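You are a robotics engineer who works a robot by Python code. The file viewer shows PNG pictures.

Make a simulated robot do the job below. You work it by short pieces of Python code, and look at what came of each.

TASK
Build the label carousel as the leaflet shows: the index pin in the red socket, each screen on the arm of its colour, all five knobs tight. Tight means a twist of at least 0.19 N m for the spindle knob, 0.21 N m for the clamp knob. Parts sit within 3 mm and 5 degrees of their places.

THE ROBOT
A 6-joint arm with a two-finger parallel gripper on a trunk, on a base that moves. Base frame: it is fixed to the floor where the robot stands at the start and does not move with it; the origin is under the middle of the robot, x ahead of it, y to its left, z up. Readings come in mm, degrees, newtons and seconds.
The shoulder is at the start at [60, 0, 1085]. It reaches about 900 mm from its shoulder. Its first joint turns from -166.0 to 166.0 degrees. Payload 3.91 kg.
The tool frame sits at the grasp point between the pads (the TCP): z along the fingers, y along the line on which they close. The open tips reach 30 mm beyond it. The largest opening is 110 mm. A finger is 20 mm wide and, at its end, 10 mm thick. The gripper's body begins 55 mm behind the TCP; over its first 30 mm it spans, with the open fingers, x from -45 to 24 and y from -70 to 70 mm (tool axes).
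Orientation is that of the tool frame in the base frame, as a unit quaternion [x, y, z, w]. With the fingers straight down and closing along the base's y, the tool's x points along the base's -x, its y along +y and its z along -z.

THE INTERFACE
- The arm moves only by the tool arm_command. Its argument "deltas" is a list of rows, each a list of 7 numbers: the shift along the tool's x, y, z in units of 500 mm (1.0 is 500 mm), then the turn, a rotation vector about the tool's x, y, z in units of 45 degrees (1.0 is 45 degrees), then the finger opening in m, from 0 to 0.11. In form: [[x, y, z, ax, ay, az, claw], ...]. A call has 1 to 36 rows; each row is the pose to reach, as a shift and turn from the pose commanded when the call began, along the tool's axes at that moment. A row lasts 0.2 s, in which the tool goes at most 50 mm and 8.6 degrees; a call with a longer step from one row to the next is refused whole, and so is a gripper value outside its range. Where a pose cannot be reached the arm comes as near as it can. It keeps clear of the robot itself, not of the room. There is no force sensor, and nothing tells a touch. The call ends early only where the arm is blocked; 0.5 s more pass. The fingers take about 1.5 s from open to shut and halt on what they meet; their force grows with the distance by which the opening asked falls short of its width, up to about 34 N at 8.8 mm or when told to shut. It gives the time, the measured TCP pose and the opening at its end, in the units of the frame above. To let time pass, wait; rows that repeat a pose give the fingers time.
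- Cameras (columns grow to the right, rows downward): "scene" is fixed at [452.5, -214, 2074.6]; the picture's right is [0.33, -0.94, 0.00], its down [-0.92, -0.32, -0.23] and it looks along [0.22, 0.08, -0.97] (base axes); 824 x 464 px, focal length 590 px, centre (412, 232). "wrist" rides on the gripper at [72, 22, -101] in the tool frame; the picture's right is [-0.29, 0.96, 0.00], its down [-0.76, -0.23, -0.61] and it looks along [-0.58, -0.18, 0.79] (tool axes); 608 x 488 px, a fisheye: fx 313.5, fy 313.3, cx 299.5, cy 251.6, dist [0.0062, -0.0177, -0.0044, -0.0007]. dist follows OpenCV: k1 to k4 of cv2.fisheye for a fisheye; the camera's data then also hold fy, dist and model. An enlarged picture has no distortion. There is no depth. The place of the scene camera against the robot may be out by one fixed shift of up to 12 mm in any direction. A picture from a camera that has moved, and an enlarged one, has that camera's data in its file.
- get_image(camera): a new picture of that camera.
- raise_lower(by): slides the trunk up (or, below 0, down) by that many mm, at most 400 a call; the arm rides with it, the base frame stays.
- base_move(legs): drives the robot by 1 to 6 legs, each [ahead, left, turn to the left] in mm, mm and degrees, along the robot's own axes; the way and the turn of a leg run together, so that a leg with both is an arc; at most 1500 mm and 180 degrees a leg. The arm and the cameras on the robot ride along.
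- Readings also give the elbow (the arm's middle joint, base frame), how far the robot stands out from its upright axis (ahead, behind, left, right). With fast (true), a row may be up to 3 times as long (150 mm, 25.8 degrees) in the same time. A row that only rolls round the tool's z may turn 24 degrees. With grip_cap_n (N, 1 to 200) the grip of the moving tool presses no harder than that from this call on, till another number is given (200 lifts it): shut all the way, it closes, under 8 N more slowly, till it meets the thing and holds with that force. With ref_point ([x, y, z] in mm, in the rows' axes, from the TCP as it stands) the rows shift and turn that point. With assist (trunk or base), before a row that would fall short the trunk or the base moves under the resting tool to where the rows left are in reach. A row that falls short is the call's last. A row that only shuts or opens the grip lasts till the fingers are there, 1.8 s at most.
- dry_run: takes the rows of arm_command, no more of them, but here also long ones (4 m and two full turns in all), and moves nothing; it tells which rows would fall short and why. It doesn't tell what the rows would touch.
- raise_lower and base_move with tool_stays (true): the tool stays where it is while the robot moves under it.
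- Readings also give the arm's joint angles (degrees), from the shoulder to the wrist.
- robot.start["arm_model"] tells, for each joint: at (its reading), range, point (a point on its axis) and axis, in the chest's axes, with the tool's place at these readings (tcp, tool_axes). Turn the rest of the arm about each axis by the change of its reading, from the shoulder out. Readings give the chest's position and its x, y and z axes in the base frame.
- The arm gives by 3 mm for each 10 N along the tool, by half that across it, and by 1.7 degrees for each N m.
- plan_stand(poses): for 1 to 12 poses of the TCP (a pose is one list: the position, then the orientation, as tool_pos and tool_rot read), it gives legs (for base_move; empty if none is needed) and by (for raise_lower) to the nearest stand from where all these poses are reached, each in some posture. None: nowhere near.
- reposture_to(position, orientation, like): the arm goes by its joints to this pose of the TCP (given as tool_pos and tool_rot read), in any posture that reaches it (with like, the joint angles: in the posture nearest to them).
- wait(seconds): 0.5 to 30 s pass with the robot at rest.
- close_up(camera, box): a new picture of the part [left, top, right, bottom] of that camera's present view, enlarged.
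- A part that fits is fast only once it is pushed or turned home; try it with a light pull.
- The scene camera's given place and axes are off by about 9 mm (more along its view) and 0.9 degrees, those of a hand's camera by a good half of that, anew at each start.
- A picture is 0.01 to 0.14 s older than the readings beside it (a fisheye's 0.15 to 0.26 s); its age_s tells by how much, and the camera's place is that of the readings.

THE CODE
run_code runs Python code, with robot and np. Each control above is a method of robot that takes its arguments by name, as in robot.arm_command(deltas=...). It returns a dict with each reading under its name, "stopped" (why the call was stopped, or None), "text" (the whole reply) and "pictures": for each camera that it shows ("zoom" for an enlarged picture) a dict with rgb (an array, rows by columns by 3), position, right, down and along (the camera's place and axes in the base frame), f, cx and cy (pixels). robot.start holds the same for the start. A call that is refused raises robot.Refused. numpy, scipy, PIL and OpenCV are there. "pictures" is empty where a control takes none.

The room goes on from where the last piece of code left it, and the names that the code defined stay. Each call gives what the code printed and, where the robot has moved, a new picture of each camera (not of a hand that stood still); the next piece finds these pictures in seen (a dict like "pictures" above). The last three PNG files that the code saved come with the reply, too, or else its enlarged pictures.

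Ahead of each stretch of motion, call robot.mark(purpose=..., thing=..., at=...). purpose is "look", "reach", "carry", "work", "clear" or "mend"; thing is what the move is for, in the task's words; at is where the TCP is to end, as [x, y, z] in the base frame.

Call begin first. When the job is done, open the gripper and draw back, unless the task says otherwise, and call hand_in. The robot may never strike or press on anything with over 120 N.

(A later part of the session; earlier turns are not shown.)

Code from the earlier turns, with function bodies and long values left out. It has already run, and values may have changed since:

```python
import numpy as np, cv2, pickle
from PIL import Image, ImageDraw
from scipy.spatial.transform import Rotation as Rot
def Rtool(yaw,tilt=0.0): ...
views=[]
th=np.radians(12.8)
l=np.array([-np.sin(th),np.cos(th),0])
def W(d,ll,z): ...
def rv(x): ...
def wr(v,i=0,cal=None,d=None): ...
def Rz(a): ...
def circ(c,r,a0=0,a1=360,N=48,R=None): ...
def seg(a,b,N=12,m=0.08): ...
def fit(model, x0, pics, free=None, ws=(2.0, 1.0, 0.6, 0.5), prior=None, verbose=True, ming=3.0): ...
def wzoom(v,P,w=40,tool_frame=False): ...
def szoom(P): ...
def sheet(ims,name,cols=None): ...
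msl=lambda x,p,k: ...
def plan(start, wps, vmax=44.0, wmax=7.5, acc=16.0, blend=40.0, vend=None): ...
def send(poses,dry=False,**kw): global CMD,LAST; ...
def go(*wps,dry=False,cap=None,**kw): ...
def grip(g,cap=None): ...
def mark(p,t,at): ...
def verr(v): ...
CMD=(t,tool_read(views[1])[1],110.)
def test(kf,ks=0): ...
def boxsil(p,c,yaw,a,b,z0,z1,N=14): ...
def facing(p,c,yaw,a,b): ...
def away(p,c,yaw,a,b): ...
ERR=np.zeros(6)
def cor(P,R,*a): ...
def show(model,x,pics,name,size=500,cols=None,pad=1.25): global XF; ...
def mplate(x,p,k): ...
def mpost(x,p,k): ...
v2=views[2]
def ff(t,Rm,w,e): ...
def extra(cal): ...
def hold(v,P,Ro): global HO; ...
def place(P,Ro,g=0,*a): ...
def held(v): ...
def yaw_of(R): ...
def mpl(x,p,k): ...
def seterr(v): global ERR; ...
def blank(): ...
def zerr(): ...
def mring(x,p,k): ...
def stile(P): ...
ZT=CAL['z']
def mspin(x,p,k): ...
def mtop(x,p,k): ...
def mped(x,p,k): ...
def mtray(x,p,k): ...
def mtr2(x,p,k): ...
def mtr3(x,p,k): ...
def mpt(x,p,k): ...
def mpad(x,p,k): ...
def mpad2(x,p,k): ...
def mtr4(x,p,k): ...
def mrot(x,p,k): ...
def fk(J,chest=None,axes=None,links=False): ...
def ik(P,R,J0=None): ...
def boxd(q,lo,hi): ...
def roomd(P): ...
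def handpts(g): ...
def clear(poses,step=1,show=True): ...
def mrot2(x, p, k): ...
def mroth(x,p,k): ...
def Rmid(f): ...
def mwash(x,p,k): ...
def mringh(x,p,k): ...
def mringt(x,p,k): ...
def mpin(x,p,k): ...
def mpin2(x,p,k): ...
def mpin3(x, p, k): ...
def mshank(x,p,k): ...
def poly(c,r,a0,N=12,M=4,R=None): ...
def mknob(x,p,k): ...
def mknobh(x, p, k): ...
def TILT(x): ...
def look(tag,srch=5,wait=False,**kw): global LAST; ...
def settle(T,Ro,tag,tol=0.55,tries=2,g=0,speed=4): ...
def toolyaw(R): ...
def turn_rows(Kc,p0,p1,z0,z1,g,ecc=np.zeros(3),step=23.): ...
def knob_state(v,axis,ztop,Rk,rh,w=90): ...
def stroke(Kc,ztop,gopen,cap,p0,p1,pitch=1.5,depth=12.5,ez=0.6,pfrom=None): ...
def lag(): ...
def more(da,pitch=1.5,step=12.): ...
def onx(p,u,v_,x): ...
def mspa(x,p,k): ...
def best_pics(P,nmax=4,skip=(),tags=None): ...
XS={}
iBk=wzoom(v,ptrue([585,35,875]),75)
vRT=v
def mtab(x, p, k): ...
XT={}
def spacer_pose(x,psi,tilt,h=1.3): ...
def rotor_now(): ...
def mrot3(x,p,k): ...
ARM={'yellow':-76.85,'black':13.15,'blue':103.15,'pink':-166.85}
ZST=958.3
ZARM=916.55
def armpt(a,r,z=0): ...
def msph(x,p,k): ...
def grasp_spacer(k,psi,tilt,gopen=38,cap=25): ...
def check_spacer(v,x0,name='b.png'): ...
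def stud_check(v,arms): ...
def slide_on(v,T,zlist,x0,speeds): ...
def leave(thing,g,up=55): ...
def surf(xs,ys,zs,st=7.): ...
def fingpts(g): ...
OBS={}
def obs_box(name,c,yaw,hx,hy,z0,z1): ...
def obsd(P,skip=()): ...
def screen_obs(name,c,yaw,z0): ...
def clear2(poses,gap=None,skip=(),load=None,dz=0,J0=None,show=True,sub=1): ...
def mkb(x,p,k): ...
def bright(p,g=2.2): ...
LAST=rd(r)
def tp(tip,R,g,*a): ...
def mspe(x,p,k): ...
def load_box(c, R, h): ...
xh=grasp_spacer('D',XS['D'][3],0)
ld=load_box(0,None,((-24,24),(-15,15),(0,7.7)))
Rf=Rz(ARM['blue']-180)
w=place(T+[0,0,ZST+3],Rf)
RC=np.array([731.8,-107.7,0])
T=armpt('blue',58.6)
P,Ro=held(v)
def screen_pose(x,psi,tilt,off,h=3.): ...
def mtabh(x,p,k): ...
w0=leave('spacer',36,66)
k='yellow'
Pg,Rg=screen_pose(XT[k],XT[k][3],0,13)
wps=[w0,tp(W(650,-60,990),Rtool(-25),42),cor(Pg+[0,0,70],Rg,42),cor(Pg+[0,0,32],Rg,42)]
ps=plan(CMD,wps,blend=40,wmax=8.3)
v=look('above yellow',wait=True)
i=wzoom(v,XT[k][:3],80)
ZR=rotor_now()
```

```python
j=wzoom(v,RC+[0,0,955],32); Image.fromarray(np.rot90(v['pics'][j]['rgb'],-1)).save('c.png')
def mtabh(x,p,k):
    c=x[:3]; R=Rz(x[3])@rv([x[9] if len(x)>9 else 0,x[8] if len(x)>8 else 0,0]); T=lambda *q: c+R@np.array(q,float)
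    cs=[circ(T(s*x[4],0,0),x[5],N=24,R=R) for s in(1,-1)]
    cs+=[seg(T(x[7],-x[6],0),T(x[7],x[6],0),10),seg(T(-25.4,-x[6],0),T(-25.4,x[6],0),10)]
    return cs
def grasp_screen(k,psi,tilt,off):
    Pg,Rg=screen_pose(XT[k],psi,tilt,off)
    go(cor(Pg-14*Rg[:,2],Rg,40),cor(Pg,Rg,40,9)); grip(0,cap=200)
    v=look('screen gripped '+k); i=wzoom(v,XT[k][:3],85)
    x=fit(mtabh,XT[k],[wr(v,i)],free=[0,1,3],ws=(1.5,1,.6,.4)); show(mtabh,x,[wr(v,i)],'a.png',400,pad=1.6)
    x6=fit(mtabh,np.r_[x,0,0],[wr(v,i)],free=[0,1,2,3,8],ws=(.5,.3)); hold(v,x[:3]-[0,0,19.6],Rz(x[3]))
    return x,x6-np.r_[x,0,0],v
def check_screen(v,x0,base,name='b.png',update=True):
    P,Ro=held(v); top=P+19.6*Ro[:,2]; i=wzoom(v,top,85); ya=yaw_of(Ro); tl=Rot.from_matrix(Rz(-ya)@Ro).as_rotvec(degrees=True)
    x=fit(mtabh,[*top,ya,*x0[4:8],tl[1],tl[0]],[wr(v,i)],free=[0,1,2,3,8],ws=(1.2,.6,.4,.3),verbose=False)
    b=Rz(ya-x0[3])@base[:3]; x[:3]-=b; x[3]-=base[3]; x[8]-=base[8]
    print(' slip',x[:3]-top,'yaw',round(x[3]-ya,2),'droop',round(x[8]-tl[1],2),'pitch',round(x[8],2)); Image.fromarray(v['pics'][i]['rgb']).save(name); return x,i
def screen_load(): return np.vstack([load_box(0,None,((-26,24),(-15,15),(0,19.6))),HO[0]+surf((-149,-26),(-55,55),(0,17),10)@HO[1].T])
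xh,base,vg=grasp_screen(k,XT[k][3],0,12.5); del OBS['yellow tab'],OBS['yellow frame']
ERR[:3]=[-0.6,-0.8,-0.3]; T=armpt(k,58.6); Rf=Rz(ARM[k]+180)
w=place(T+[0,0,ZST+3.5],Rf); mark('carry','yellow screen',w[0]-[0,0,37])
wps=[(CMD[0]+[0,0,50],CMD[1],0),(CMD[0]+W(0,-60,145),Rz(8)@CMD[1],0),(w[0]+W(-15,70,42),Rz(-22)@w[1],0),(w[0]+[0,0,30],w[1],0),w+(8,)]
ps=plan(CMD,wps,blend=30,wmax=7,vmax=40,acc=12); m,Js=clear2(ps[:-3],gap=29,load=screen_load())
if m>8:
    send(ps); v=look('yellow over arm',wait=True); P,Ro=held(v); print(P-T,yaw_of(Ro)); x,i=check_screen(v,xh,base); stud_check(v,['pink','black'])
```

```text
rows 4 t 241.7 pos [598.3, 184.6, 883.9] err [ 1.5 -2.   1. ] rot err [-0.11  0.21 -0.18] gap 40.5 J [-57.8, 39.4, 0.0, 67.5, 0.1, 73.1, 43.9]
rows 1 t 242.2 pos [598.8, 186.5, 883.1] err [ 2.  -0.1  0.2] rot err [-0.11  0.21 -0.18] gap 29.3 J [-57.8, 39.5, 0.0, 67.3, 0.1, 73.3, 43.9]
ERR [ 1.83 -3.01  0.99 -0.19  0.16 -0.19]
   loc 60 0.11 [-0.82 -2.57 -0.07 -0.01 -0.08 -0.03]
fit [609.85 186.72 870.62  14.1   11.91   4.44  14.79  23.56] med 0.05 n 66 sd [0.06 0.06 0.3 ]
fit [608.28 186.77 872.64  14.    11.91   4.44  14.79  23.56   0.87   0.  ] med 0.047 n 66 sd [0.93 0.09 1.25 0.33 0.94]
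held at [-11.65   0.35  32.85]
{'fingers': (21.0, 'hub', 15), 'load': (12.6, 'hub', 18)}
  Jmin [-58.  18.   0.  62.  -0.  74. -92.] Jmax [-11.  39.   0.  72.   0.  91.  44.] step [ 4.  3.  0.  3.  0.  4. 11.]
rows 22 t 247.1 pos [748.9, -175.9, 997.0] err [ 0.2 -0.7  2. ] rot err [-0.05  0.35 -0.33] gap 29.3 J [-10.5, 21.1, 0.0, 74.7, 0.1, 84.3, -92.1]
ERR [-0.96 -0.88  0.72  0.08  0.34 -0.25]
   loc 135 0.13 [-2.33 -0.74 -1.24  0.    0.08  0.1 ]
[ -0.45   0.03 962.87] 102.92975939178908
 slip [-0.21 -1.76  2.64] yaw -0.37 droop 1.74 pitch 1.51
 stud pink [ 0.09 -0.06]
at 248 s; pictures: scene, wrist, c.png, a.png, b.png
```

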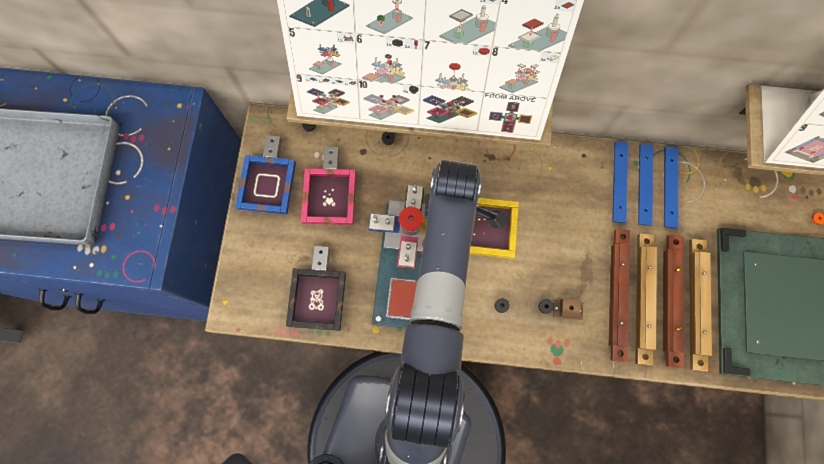

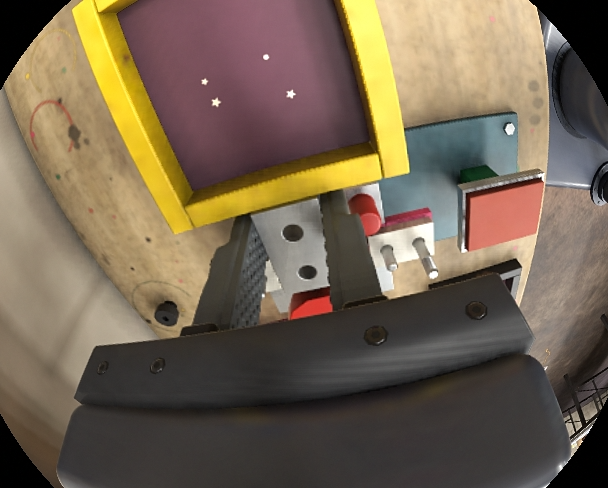

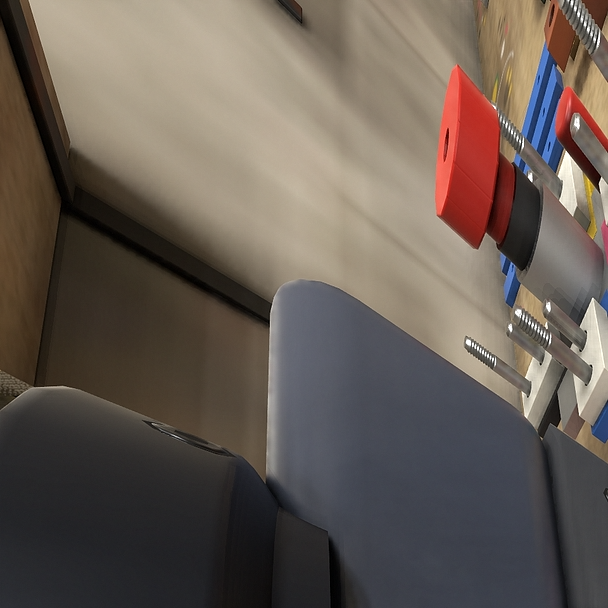

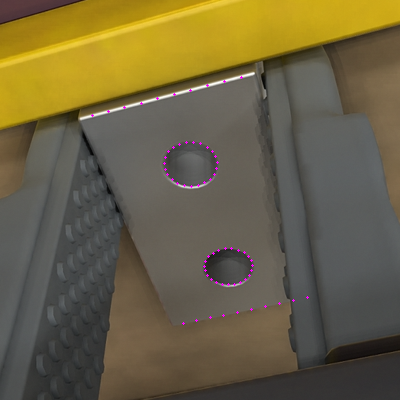

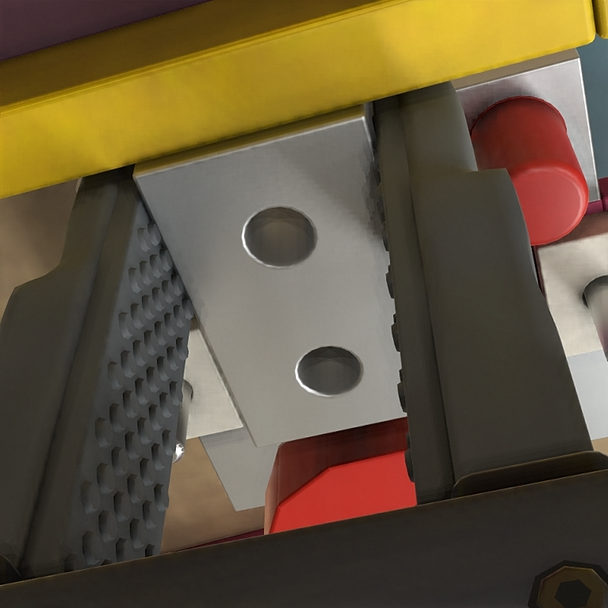

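```python
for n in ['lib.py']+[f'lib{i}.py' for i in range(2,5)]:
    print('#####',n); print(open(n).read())
a=vg['pics'][0]['rgb']; b=v['pics'][0]['rgb']
sheet([Image.fromarray(a).resize((912,732)),Image.fromarray(b).resize((912,732))],'a.png')
```

```text
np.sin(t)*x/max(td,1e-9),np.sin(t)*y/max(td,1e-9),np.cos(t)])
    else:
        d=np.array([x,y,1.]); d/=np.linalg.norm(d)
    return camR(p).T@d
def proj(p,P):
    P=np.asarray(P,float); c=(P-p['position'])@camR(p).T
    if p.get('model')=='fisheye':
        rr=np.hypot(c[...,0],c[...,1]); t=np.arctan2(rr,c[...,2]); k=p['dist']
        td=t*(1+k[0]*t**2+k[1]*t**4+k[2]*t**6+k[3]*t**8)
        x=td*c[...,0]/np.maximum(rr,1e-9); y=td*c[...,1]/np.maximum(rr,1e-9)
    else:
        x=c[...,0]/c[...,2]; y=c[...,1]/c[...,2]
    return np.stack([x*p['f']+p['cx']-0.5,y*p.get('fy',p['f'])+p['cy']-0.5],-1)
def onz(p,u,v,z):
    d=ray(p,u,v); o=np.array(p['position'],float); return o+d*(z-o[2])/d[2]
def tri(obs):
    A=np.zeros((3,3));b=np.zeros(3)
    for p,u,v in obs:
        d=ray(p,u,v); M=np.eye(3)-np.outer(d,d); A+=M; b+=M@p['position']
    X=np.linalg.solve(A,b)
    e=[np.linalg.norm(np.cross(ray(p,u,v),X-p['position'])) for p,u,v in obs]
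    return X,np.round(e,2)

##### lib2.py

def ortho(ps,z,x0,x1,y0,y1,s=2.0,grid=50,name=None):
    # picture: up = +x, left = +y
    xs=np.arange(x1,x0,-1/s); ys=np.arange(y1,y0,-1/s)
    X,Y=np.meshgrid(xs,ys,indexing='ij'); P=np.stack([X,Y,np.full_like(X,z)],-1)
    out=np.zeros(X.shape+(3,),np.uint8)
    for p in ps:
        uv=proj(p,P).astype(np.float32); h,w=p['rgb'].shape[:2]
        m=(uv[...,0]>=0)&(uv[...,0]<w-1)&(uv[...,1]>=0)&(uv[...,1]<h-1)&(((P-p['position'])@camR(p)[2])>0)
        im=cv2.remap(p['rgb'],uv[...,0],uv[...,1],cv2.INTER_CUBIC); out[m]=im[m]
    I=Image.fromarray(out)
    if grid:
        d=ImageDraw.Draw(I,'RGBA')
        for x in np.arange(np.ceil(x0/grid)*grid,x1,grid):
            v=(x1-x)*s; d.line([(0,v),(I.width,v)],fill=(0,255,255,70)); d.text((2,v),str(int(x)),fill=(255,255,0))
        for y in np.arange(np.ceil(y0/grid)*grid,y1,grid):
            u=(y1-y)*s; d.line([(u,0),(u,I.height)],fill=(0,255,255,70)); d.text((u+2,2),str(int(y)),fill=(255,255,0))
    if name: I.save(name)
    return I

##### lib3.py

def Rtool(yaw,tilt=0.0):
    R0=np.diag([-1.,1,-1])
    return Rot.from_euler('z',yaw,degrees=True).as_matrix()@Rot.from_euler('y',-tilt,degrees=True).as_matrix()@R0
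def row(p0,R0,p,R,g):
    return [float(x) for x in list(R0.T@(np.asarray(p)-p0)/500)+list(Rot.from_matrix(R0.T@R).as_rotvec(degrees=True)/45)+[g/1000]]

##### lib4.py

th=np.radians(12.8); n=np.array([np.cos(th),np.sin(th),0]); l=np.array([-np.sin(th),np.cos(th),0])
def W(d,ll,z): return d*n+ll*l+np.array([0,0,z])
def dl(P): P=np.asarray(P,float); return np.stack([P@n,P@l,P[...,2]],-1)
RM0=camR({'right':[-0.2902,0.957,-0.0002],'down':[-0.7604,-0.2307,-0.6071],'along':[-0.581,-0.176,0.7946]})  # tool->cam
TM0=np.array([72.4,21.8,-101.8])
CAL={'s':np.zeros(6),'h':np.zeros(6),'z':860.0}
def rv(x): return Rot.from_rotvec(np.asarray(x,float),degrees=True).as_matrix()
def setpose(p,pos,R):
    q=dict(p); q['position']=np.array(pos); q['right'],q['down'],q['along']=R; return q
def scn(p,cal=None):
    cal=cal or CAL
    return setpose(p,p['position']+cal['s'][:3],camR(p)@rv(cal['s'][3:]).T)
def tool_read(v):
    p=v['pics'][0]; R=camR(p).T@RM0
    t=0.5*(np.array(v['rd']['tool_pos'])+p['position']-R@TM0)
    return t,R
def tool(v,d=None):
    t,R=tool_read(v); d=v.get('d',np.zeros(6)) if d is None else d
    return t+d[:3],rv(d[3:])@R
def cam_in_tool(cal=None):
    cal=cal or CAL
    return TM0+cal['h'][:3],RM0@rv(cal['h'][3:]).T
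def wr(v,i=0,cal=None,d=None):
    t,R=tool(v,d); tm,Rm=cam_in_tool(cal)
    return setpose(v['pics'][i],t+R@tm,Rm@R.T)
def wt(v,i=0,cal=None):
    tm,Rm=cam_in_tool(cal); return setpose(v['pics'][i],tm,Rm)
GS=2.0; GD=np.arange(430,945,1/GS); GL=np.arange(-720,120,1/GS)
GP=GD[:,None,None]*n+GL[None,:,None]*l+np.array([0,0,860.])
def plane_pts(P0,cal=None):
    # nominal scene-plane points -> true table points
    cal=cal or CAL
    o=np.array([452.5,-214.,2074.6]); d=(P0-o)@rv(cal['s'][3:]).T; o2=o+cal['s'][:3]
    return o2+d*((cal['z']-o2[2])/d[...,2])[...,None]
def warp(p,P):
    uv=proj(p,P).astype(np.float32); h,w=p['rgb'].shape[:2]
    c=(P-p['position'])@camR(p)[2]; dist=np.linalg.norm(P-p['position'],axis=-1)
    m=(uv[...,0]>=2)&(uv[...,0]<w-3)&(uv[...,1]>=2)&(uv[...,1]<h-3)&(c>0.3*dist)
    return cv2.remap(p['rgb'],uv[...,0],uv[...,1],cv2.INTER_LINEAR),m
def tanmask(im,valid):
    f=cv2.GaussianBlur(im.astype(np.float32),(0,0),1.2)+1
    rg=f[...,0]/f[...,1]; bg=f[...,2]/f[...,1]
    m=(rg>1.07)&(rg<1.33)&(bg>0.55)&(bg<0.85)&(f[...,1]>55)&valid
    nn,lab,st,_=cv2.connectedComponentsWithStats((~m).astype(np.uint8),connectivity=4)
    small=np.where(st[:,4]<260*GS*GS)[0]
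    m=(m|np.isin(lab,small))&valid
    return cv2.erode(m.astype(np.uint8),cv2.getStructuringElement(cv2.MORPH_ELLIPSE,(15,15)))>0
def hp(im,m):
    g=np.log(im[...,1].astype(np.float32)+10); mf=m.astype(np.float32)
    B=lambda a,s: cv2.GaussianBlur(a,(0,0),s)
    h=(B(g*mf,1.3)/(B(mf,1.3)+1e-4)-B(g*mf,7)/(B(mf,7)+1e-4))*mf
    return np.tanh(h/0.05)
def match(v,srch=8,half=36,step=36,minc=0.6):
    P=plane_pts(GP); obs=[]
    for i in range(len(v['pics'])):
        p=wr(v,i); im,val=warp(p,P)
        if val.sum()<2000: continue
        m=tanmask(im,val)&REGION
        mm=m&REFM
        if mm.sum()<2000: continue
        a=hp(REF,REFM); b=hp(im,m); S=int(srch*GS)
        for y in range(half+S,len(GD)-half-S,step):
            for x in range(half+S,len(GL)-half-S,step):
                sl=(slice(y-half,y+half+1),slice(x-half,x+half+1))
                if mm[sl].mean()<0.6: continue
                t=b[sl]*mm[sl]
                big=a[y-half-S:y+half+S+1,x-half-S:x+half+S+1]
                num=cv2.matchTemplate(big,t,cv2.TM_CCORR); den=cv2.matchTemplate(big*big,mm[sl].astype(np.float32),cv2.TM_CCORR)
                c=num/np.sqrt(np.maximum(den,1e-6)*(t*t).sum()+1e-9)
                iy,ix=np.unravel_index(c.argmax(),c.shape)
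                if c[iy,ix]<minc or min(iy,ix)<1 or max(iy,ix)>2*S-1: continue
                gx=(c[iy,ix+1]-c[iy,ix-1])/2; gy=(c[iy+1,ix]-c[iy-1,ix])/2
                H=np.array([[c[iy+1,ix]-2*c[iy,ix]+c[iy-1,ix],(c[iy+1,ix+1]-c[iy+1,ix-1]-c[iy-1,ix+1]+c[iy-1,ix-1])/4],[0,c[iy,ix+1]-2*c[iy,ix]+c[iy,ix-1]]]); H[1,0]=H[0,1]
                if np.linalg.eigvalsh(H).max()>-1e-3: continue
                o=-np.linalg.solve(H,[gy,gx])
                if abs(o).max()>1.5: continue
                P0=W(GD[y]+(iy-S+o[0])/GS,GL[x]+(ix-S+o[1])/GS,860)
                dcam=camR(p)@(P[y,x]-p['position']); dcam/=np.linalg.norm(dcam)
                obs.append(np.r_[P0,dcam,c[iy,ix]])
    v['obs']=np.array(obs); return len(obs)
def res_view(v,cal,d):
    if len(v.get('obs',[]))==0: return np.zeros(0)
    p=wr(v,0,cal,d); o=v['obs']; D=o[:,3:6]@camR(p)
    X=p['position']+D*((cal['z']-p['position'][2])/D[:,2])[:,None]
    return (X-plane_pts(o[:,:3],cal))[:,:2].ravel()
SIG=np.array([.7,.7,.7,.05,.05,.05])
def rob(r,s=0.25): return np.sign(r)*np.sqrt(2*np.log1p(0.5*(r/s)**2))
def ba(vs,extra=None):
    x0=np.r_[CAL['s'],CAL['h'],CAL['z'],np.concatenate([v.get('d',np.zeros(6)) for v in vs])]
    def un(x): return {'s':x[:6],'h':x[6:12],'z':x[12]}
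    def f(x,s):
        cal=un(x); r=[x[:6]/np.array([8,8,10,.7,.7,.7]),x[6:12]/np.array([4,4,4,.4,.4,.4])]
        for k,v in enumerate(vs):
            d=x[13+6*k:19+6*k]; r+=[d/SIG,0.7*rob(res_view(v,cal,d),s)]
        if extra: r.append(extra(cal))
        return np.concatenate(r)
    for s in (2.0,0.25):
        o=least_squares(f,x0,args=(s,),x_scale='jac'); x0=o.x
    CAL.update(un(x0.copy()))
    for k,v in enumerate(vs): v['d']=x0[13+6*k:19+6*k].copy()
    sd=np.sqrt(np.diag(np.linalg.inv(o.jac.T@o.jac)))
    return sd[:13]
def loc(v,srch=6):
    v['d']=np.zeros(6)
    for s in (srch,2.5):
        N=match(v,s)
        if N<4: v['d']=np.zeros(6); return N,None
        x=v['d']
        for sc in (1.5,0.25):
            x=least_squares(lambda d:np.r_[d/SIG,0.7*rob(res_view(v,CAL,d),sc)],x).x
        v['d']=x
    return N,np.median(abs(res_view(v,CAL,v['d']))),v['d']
at 248 s; pictures: a.png
```

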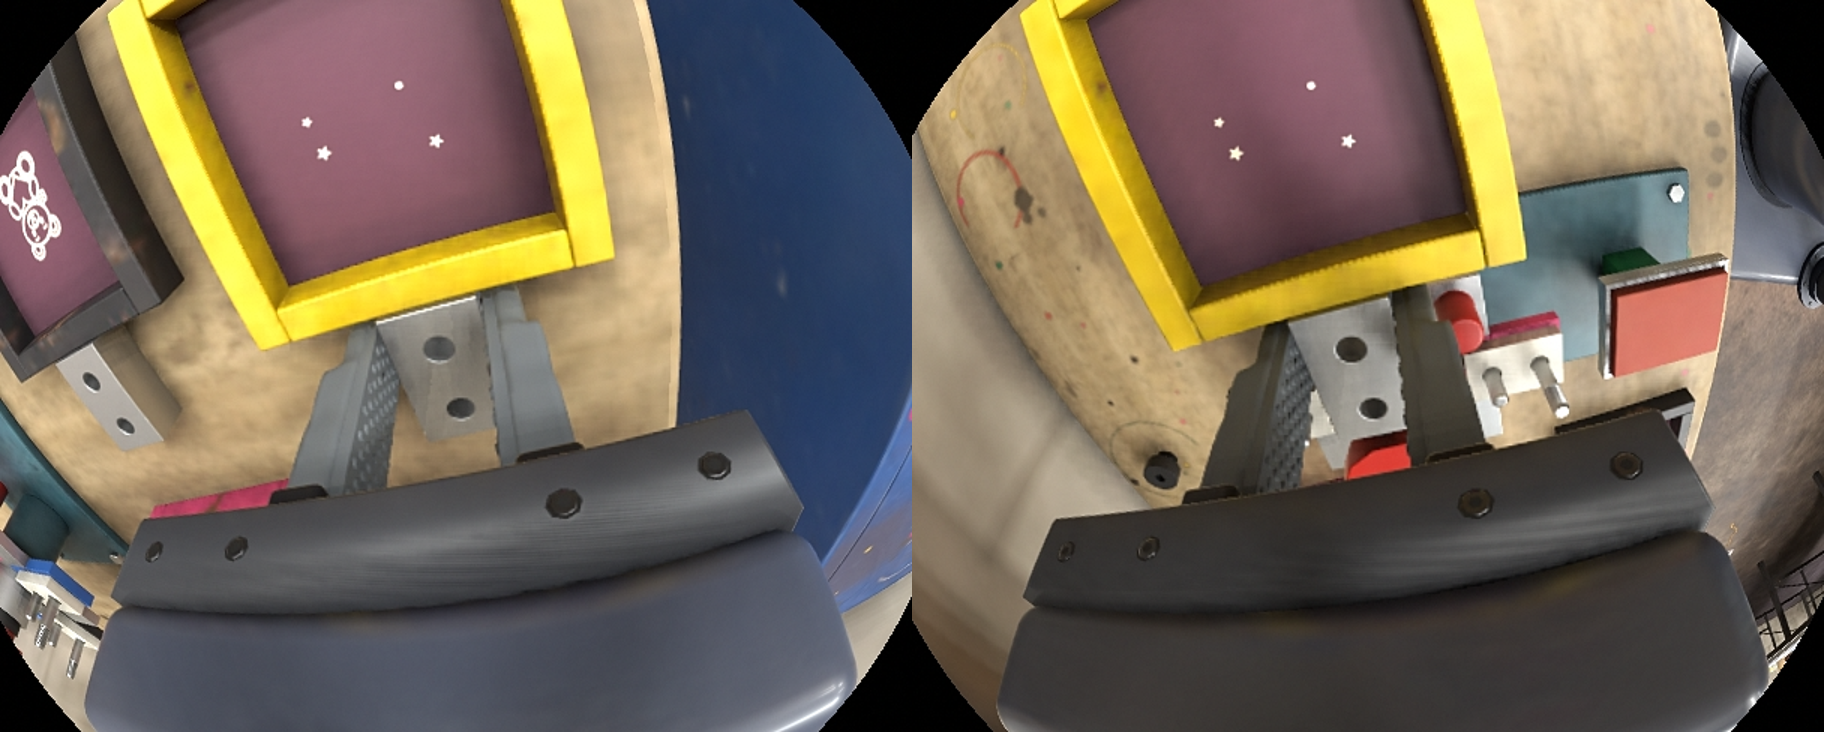

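```python
def pixshift(va,vb,pts,hw=14,S=6):
    A=cv2.cvtColor(va['pics'][0]['rgb'],cv2.COLOR_RGB2GRAY).astype(np.float32); B=cv2.cvtColor(vb['pics'][0]['rgb'],cv2.COLOR_RGB2GRAY).astype(np.float32); out=[]
    for u,w in pts:
        u=int(u);w=int(w)
        if w-hw-S<0: continue
        t=cv2.resize(A[w-hw:w+hw,u-hw:u+hw],None,fx=6,fy=6,interpolation=cv2.INTER_CUBIC); b=cv2.resize(B[w-hw-S:w+hw+S,u-hw-S:u+hw+S],None,fx=6,fy=6,interpolation=cv2.INTER_CUBIC)
        c=cv2.matchTemplate(b,t,cv2.TM_CCOEFF_NORMED); iy,ix=np.unravel_index(c.argmax(),c.shape); out.append((round(ix/6-S,2),round(iy/6-S,2),round(float(c.max()),2)))
    return out
print(pixshift(vg,v,[(266,57),(216,102),(291,94),(292,232),(307,272),(190,195),(372,150)],hw=12))
T=armpt('yellow',58.6); P,Ro_=held(v); print(P-T,yaw_of(Ro_),HO[0])
mark('carry','yellow screen',CMD[0]-[0,0,P[2]-924.3])
ok=slide_on(v,T,[ZST-5,938,924.0],None,[3,5,8]); print(ok)
v2=look('yellow down',wait=True); P,Ro_=held(v2); print(P-T,yaw_of(Ro_))
print(pixshift(vg,v2,[(266,57),(216,102),(291,94),(292,232),(307,272),(190,195),(372,150)],hw=12))
i=wzoom(v2,P+[0,0,19.6],85); Image.fromarray(v2['pics'][i]['rgb']).save('a.png')
```

```text
[(np.float64(0.17), np.float64(0.17), 0.99), (np.float64(0.0), np.float64(0.17), 0.99), (np.float64(0.0), np.float64(0.17), 0.99), (np.float64(0.33), np.float64(1.0), 0.9), (np.float64(1.0), np.float64(0.33), 0.94), (np.float64(1.5), np.float64(3.33), 0.87), (np.float64(0.83), np.float64(1.33), 0.95)]
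[ -0.45   0.03 962.87] 102.92975939178908 [-11.65   0.35  32.85]
rows 4 t 248.8 pos [750.6, -176.5, 986.3] err [ 1.5 -1.3  0.9] rot err [-0.05  0.35 -0.33] gap 29.3 J [-10.4, 21.6, 0.0, 75.7, 0.1, 82.7, -92.2]
rows 4 t 250.0 pos [751.1, -176.3, 970.2] err [ 2.  -1.1  0.1] rot err [-0.19  0.17 -0.33] gap 29.3 J [-10.5, 22.1, 0.0, 77.7, 0.0, 80.2, -92.1]
rows 2 t 250.6 pos [750.2, -176.7, 957.8] err [ 1.1 -1.5  1.7] rot err [-0.19  0.17 -0.33] gap 29.3 J [-10.5, 22.6, 0.0, 79.5, 0.1, 77.9, -92.1]
True
Traceback (most recent call last):
  File "code115", line 13, in <module>
    v2=look('yellow down',wait=True); P,Ro_=held(v2); print(P-T,yaw_of(Ro_))
TypeError: can't multiply sequence by non-int of type 'numpy.float64'
at 251 s; pictures: scene, wrist, 930_zoom.png, 931_zoom.png, 932_zoom.png
```

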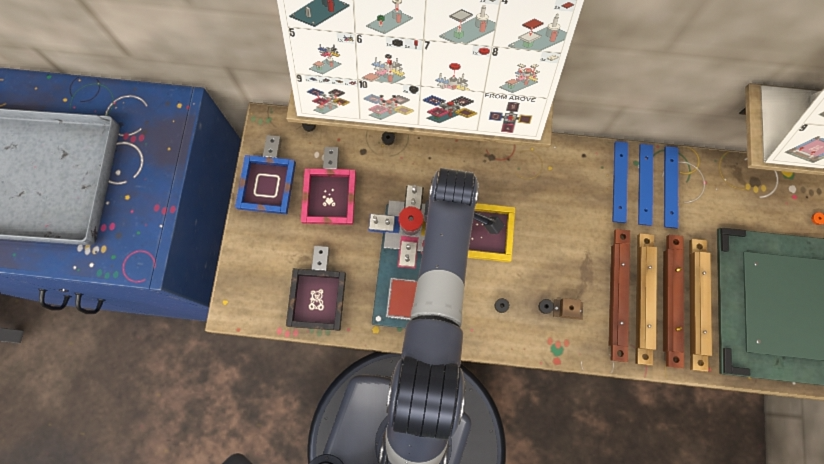

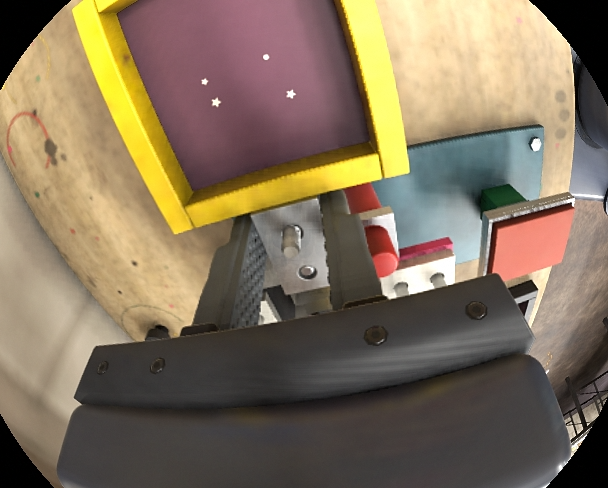

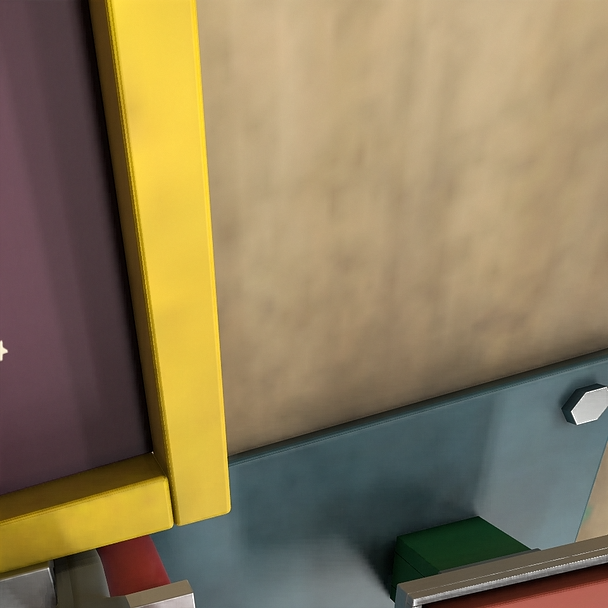

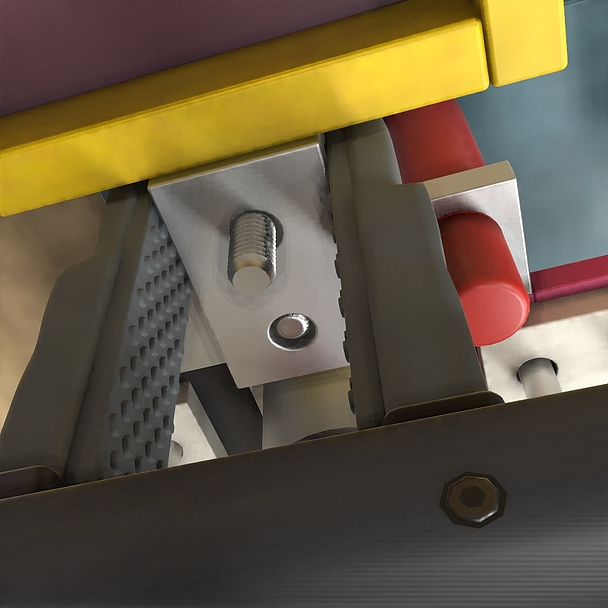

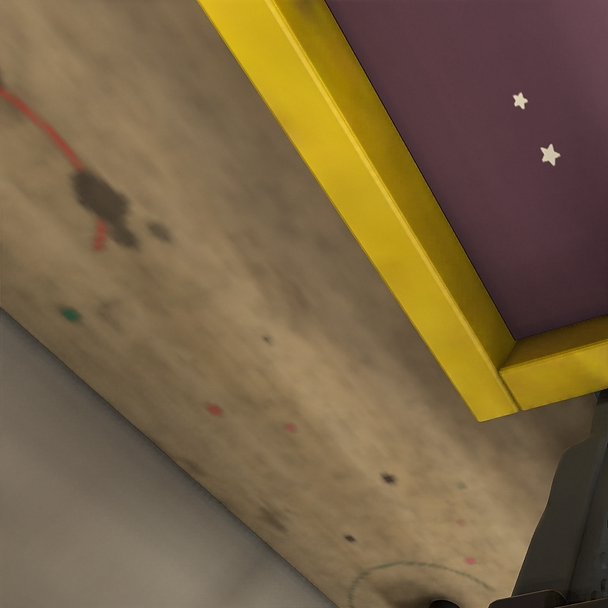

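```python
n=np.array([np.cos(np.radians(12.8)),np.sin(np.radians(12.8)),0]); print(l,th)
v2=look('yellow down'); P,Ro_=held(v2); print(P-T,yaw_of(Ro_))
print(pixshift(vg,v2,[(266,57),(216,102),(291,94),(292,232),(307,272),(190,195),(372,150)],hw=12))
i=wzoom(v2,P+[0,0,19.6],60); Image.fromarray(v2['pics'][i]['rgb']).save('a.png')
print({k:(np.round(c,1),round(yaw_of(R),1),np.round(h,1)) for k,(c,R,h) in OBS.items()})
print(XT, LAST)
```

```text
[-0.22  0.98  0.  ] 0.2234021442552742
ERR [-0.88 -0.53  0.91  0.04  0.28 -0.27]
   loc 135 0.12 [-2.    0.21 -1.17 -0.06  0.09  0.05]
[  0.11   0.33 924.18] 102.90924656042708
[(np.float64(0.17), np.float64(0.17), 0.99), (np.float64(0.0), np.float64(0.17), 0.99), (np.float64(0.17), np.float64(0.17), 0.99), (np.float64(-6.0), np.float64(-2.67), 0.39), (np.float64(1.17), np.float64(0.67), 0.5), (np.float64(1.5), np.float64(3.17), 0.87), (np.float64(0.83), np.float64(1.33), 0.95)]
{'black tab': (array([615.3,  50.5, 861. ]), np.float64(15.2), array([26. , 14.8,  9.9])), 'black frame': (array([532.3,  28. , 860.6]), np.float64(15.2), array([61. , 55. ,  9.5])), 'blue tab': (array([810.1, 241.3, 861. ]), np.float64(13.0), array([26. , 14.8,  9.9])), 'blue frame': (array([726.3, 221.9, 860.6]), np.float64(13.0), array([61. , 55. ,  9.5])), 'pink tab': (array([828.1, 110.2, 861. ]), np.float64(17.7), array([26. , 14.8,  9.9])), 'pink frame': (array([746.2,  84. , 860.6]), np.float64(17.7), array([61. , 55. ,  9.5])), 'knob1': (array([ 647.7, -333.5,  862. ]), np.float64(0.0), array([14. , 14. , 10.9])), 'knob2': (array([ 675.7, -418.8,  862. ]), np.float64(0.0), array([14. , 14. , 10.9])), 'knobB': (array([914.7,   9.3, 862. ]), np.float64(0.0), array([14. , 14. , 10.9])), 'knobA': (array([887. , 184.7, 862. ]), np.float64(0.0), array([14.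 , 14. , 10.9])), 'plate': (array([ 657. , -125.8,  857.1]), np.float64(13.2), array([128.,  60.,   6.])), 'tray': (array([ 588.1, -141.8,  886.8]), np.float64(13.2), array([39. , 29. , 35.7])), 'rotor': (array([ 732.2, -107.8,  884.1]), np.float64(13.2), array([50. , 50. , 32.9])), 'armsA': (array([ 732.2, -107.8,  916.2]), np.float64(13.2), array([85. , 18. ,  8.2])), 'armsB': (array([ 732.2, -107.8,  916.2]), np.float64(13.2), array([18. , 85. ,  8.2])), 'hub': (array([ 732.2, -107.8,  939.8]), np.float64(13.2), array([22. , 22. , 39.8])), 'ipin': (array([ 705.2, -150.6,  920.5]), np.float64(13.2), array([ 9. ,  9. , 20.5])), 'stud yellow': (array([ 748.2, -176.4,  934.2]), np.float64(13.2), array([ 4. ,  4. , 24.2])), 'pin yellow': (array([ 742.8, -153.2,  926.5]), np.float64(13.2), array([ 4. ,  4. , 16.5])), 'stud black': (array([800.8, -91.7, 934.2]), np.float64(13.2), array([ 4. ,  4. , 24.2])), 'pin black': (array([777.6, -97.1, 926.5]), np.float64(13.2), array([ 4. ,  4. , 16.5])), 'stud blue': (array([716.1, -39.1, 934.2]), np.float64(13.2), array([ 4. ,  4. , 24.2])), 'pin blue': (array([721.5, -62.3, 926.5]), np.float64(13.2), array([ 4. ,  4. , 16.5])), 'stud pink': (array([ 663.5, -123.8,  934.2]), np.float64(13.2), array([ 4. ,  4. , 24.2])), 'pin pink': (array([ 686.7, -118.4,  926.5]), np.float64(13.2), array([ 4. ,  4. , 16.5])), 'holder': (array([ 687.8, -465.8,  866.1]), np.float64(13.2), array([18. , 18. , 14.9]))}
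{'yellow': array([609.92, 186.37, 870.62,  14.16,  11.91,   4.44,  14.79,  23.56]), 'black': array([617.19,  51.07, 870.79,  15.19,  11.91,   4.39,  14.68,  23.63]), 'blue': array([812.07, 241.77, 870.68,  13.05,  11.89,   4.36,  14.72,  23.85]), 'pink': array([830.02, 110.83, 870.57,  17.74,  11.89,   4.43,  14.71,  23.7 ])} {'stopped': None, 'clock': 251.1, 'tool_pos': [750.1, -176.6, 957.8], 'tool_rot': [0.781, -0.625, 0.001, 0.001], 'finger_gap': 29.3, 'joint angles': [-10.5, 22.6, 0.0, 79.5, 0.0, 77.9, -92.1], 'elbow': [433.5, -237.3, 1261.4], 'trunk travel left (down, up)': [-355.0, 235.0], 'robot x, y, heading': [261.5, -254.8, 0.1], 'stands out': [548.0, 296.0, 296.0, 296.0], 'chest position': [263.4, -257.1, 916.1], 'chest axes': [[1.0, 0.0033, -0.0007], [-0.0033, 1.0, -0.0005], [0.0007, 0.0005, 1.0]]}
at 251 s; pictures: a.png
```

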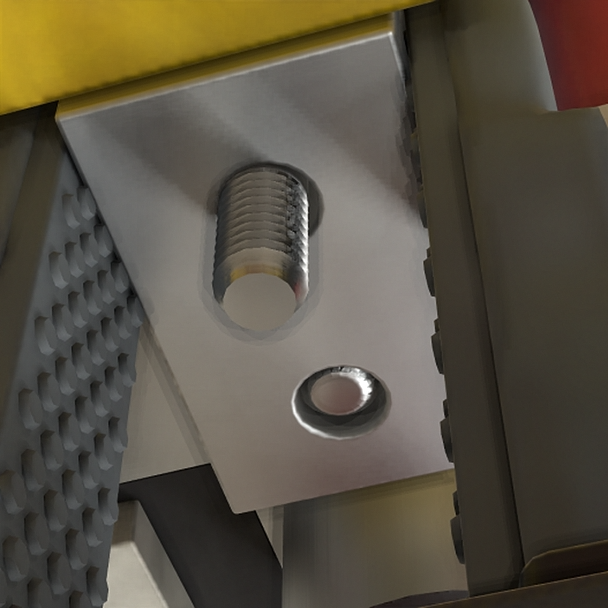

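```python
screen_obs('yellow',armpt('yellow',58.6),ARM['yellow']+180,924.3)
k='black'; Pg,Rg=screen_pose(XT[k],195.2,10,12.5); print(Pg)
ERRL=np.array([0.5,-3,0.7,-0.1,0.1,-0.03])
w1=(CMD[0]+[0,0,62],CMD[1],40)
w2=tp([680,-90,1003],Rtool(135,3),40)
pre=(Pg-55*Rg[:,2]-ERRL[:3],Rg,40)
w3=(pre[0]+[0,0,55],Rtool(185,9),40)
ps=plan((CMD[0],CMD[1],40),[w1,w2,w3,pre]); print(len(ps))
clear2(ps[3:],skip=());
clear2([(Pg,Rg,40)],skip=('black tab',));
```

```text
[610.15  49.16 885.39]
16
{'fingers': (14.3, 'hub', 0)}
  Jmin [ -44.   15.    0.   72.    1.   85. -152.] Jmax [ -15.   28.    0.   77.    6.   91. -100.] step [3. 2. 0. 2. 1. 3. 6.]
{'fingers': (4.6, 'black frame', 0)}
  Jmin [ -44.   30.    0.   84.    5.   76. -152.] Jmax [ -44.   30.    0.   84.    5.   76. -152.] step
at 251 s; pictures: none, as the robot has not moved
```

```python
w1=leave('yellow screen',40,62)
mark('reach','black screen',Pg)
go(w1,w2,w3,pre)
v=look('above black tab',wait=True); i=wzoom(v,XT['black'][:3],60)
x=fit(mtab,XT['black'],[wr(v,i)],free=[0,1,3],ws=(2.5,1.5,1,.6,.4)); show(mtab,x,[wr(v,i)],'a.png',400,pad=1.6); print(x-XT['black'])
zs=szoom(armpt('yellow',130,930)); Image.fromarray(zs['rgb']).save('b.png')
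```

```text
rows 1 t 251.8 pos [751.1, -175.5, 955.6] err [ 2.  -0.3 -0.5] rot err [-0.12  0.26  0.32] gap 40.2 J [-10.5, 22.8, 0.0, 79.5, 0.0, 77.8, -92.6]
rows 16 t 255.6 pos [620.8, 53.5, 939.4] err [ 1.9 -1.2  0.5] rot err [ 0.05 -0.04 -0.21] gap 40.2 J [-43.7, 27.6, 0.0, 76.3, 4.9, 84.9, -151.9]
ERR [-0.09 -1.88  0.62 -0.06  0.15 -0.29]
   loc 158 0.13 [-1.72 -1.26 -0.43 -0.09  0.15  0.04]
fit [616.91  51.14 870.79  15.32  11.91   4.39  14.68  23.63] med 0.13 n 78 sd [0.06 0.06 0.25]
[-0.28  0.07  0.    0.13  0.    0.    0.    0.  ]
at 256 s; pictures: scene, wrist, a.png, b.png
```

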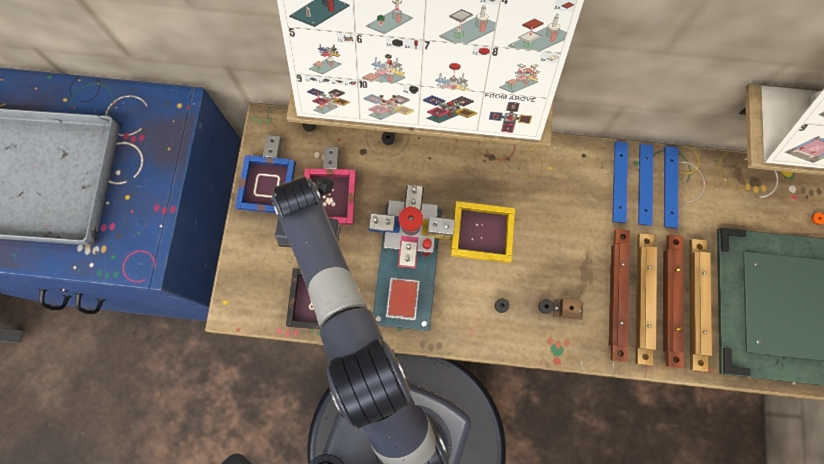

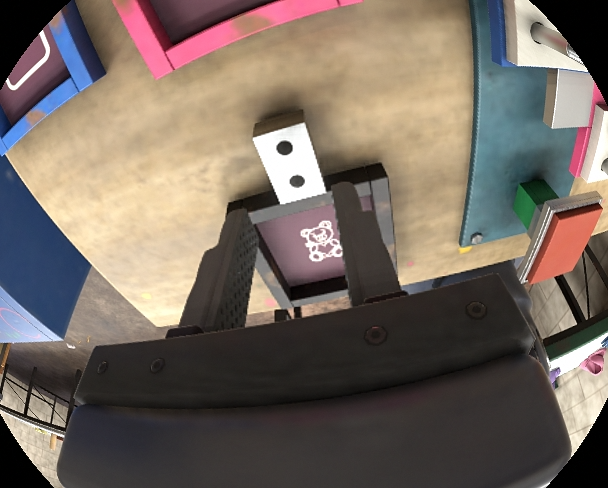

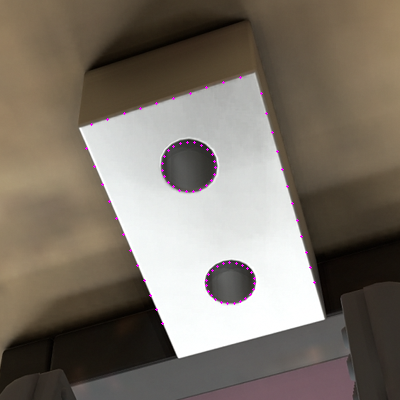

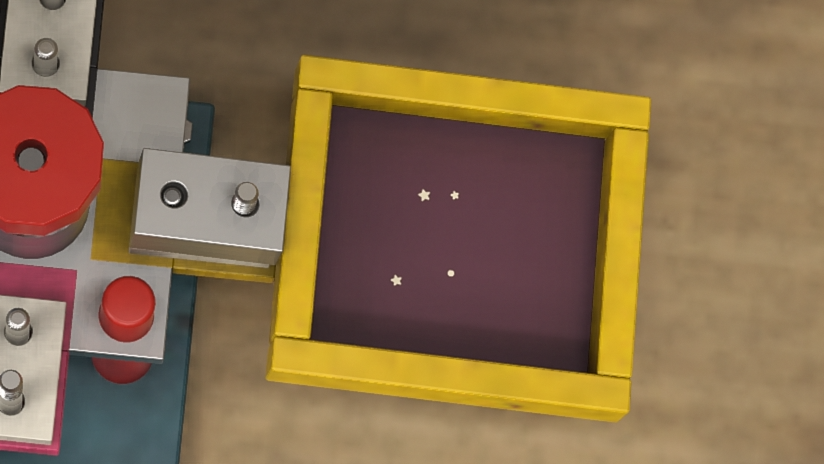

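```python
XT['black']=x.copy()
xh,base,vg=grasp_screen('black',195.2,10,12.5); print(base)
for q in ['black tab','black frame']: OBS.pop(q)
LD=screen_load()
P0,Ro0=held(vg); print(P0,yaw_of(Ro0))
T=armpt('black',58.6)
ERRC=np.array([0,-1.5,0.3,-0.1,0.1,-0.03])
def pl(P,yaw,E,*a):
    R=Rz(yaw)@HO[1].T; return (np.asarray(P,float)-R@HO[0]-E[:3],rv(-E[3:])@R,0)+a
wps=[pl(P0+[0,0,50],15.3,ERR), pl(P0+[5,5,125],-5,ERR), pl([655,45,990],-60,ERR), pl([730,-10,992],-120,ERRC), pl(T+[0,3,990],-160,ERRC), pl(T+[0,0,963],ARM['black']-180,ERRC,20)]
ps=plan(CMD,wps); print(len(ps))
clear2(ps[2:],gap=30,load=LD);
clear2([pl(T+[0,0,924.3],ARM['black']-180,ERRC)],gap=42,skip=('stud black','pin black','arms'),load=LD);
```

```text
rows 5 t 257.4 pos [611.9, 50.4, 885.3] err [ 1.9 -0.7  0.5] rot err [-0.06  0.05 -0.35] gap 40.2 J [-44.1, 29.7, 0.0, 83.2, 5.1, 75.9, -152.2]
rows 1 t 258.2 pos [611.7, 50.2, 884.8] err [ 1.7 -0.9  0. ] rot err [-0.19  0.15 -0.35] gap 29.1 J [-44.1, 29.7, 0.0, 83.3, 5.0, 75.8, -152.2]
ERR [ 0.04 -2.32  0.54 -0.2   0.24 -0.36]
   loc 113 0.16 [-1.7  -1.27  0.29 -0.03  0.07 -0.04]
fit [617.19  50.27 870.79  14.59  11.91   4.39  14.68  23.63] med 0.099 n 60 sd [0.07 0.08 0.35]
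fit [619.87  50.33 874.2   14.39  11.91   4.39  14.68  23.63  -2.48   0.  ] med 0.041 n 54 sd [0.92 0.08 1.12 0.37 0.76]
held at [13.23  0.35 32.29]
[ 2.68  0.05  3.41 -0.2   0.    0.    0.    0.   -2.48  0.  ]
[617.19  50.27 851.19] 14.587729003467777
29
{'fingers': (12.4, 'stud black', 26), 'body/room': (12.0, '', 23), 'load': (4.2, 'stud black', 26), 'neck/room': (27.1, '', 25)}
  Jmin [ -44.   22.    0.   65.   -1.   75. -146.] Jmax [-19.  26.   0.  77.  10.  93.   6.] step [2. 1. 0. 3. 1. 4. 7.]
{'fingers': (15.0, 'rotor', 0), 'body': (28.5, 'hub', 0), 'load': (6.9, 'rotor', 0)}
  Jmin [ -19.   27.    0.   74.   -1.   69. -354.] Jmax [ -19.   27.    0.   74.   -1.   69. -354.] step
at 258 s; pictures: scene, wrist, a.png
```

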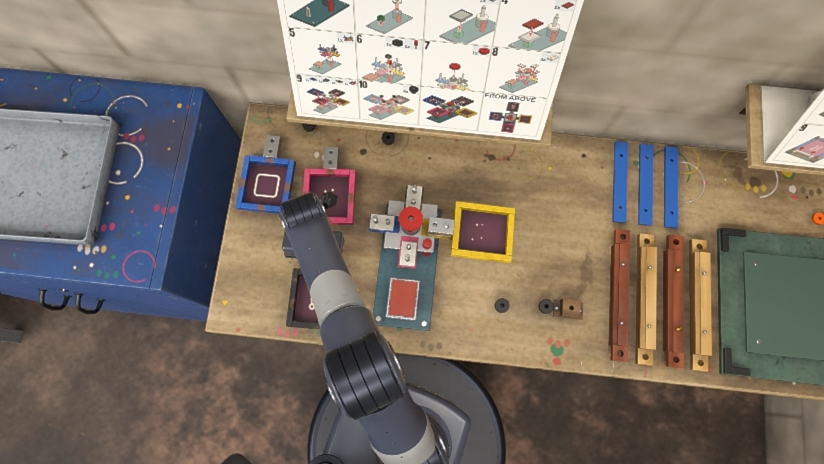

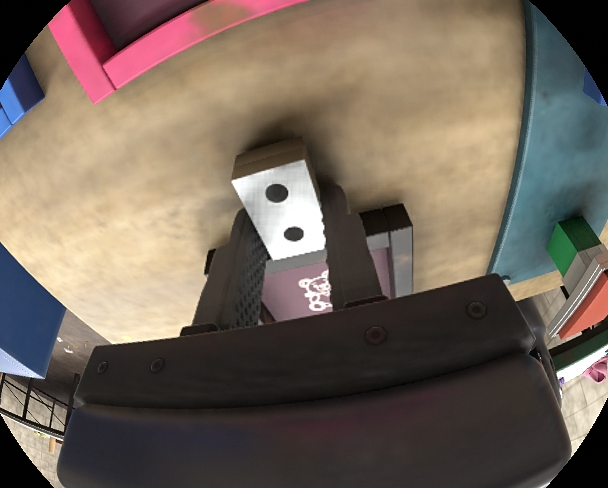

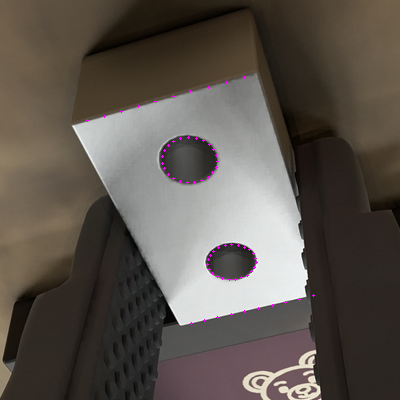

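```python
yb=ARM['black']-180
wps=[pl(P0+[0,0,50],14.6,ERR), pl(P0+[5,5,115],-10,ERR), pl([655,45,975],-75,ERR), pl([715,0,975],-145,ERRC), pl(T+[-8,35,972],yb,ERRC), pl(T+[0,0,970],yb,ERRC,25), pl(T+[0,0,963],yb,ERRC,12)]
ps=plan(CMD,wps); print(len(ps))
clear2(ps[2:-3],gap=30,load=LD); clear2(ps[-3:],gap=30,load=LD,J0=[-19,26,0,74,0,75,6]);
```

```text
29
{'fingers': (28.7, 'stud blue', 21), 'body/room': (25.8, '', 23), 'load': (13.5, 'hub', 23)}
  Jmin [ -44.   21.    0.   68.   -1.   75. -145.] Jmax [-25.  26.   0.  77.  10.  90.   8.] step [3. 2. 0. 2. 1. 2. 7.]
{'fingers': (12.4, 'stud black', 2), 'body/room': (18.7, '', 1), 'load': (4.2, 'stud black', 2), 'neck/room': (27.3, '', 1)}
  Jmin [-23.  26.   0.  67.  -1.  75.   6.] Jmax [-19.  26.   0.  69.  -1.  77.   9.] step [3. 0. 0. 1. 0. 1. 3.]
at 258 s; pictures: none, as the robot has not moved
```

```python
mark('carry','black screen',pl(T+[0,0,924.3],yb,ERRC)[0])
send(ps)
v=look('black over arm',wait=True); P,Ro_=held(v); print(P-T,yaw_of(Ro_),yb,Rot.from_matrix(Rz(-yaw_of(Ro_))@Ro_).as_rotvec(degrees=True))
pts=[(276,193),(293,234),(237,178),(315,290)]
print(pixshift(vg,v,pts,hw=12))
sheet([Image.fromarray(vg['pics'][0]['rgb']).crop((200,120,420,340)).resize((660,660),Image.BICUBIC),Image.fromarray(v['pics'][0]['rgb']).crop((200,120,420,340)).resize((660,660),Image.BICUBIC)],'a.png')
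o=stud_check(v,['yellow','blue','pink','black'])
if o: sheet(o,'b.png')
```

```text
rows 29 t 264.4 pos [797.8, -93.0, 997.3] err [ 1.7 -1.5  0.5] rot err [-0.19 -0.04  0.02] gap 29.2 J [-19.4, 26.0, 0.0, 68.4, -1.2, 75.4, 6.4]
ERR [-0.65 -1.41  0.38 -0.23 -0.02 -0.07]
   loc 257 0.15 [-2.18 -1.23  0.02 -0.08  0.07 -0.  ]
[ -0.58   0.02 963.07] -166.89105000621782 -166.85 [ 0.15  0.09 -0.  ]
[(np.float64(-0.17), np.float64(-1.33), 0.88), (np.float64(0.33), np.float64(-0.83), 0.88), (np.float64(0.0), np.float64(-2.17), 0.77), (np.float64(-0.17), np.float64(0.0), 0.99)]
 stud yellow [ 0.54 -0.15]
 stud blue [-0.22 -0.35]
 stud black [ 0.82 -1.83]
at 265 s; pictures: scene, wrist, a.png, b.png
```

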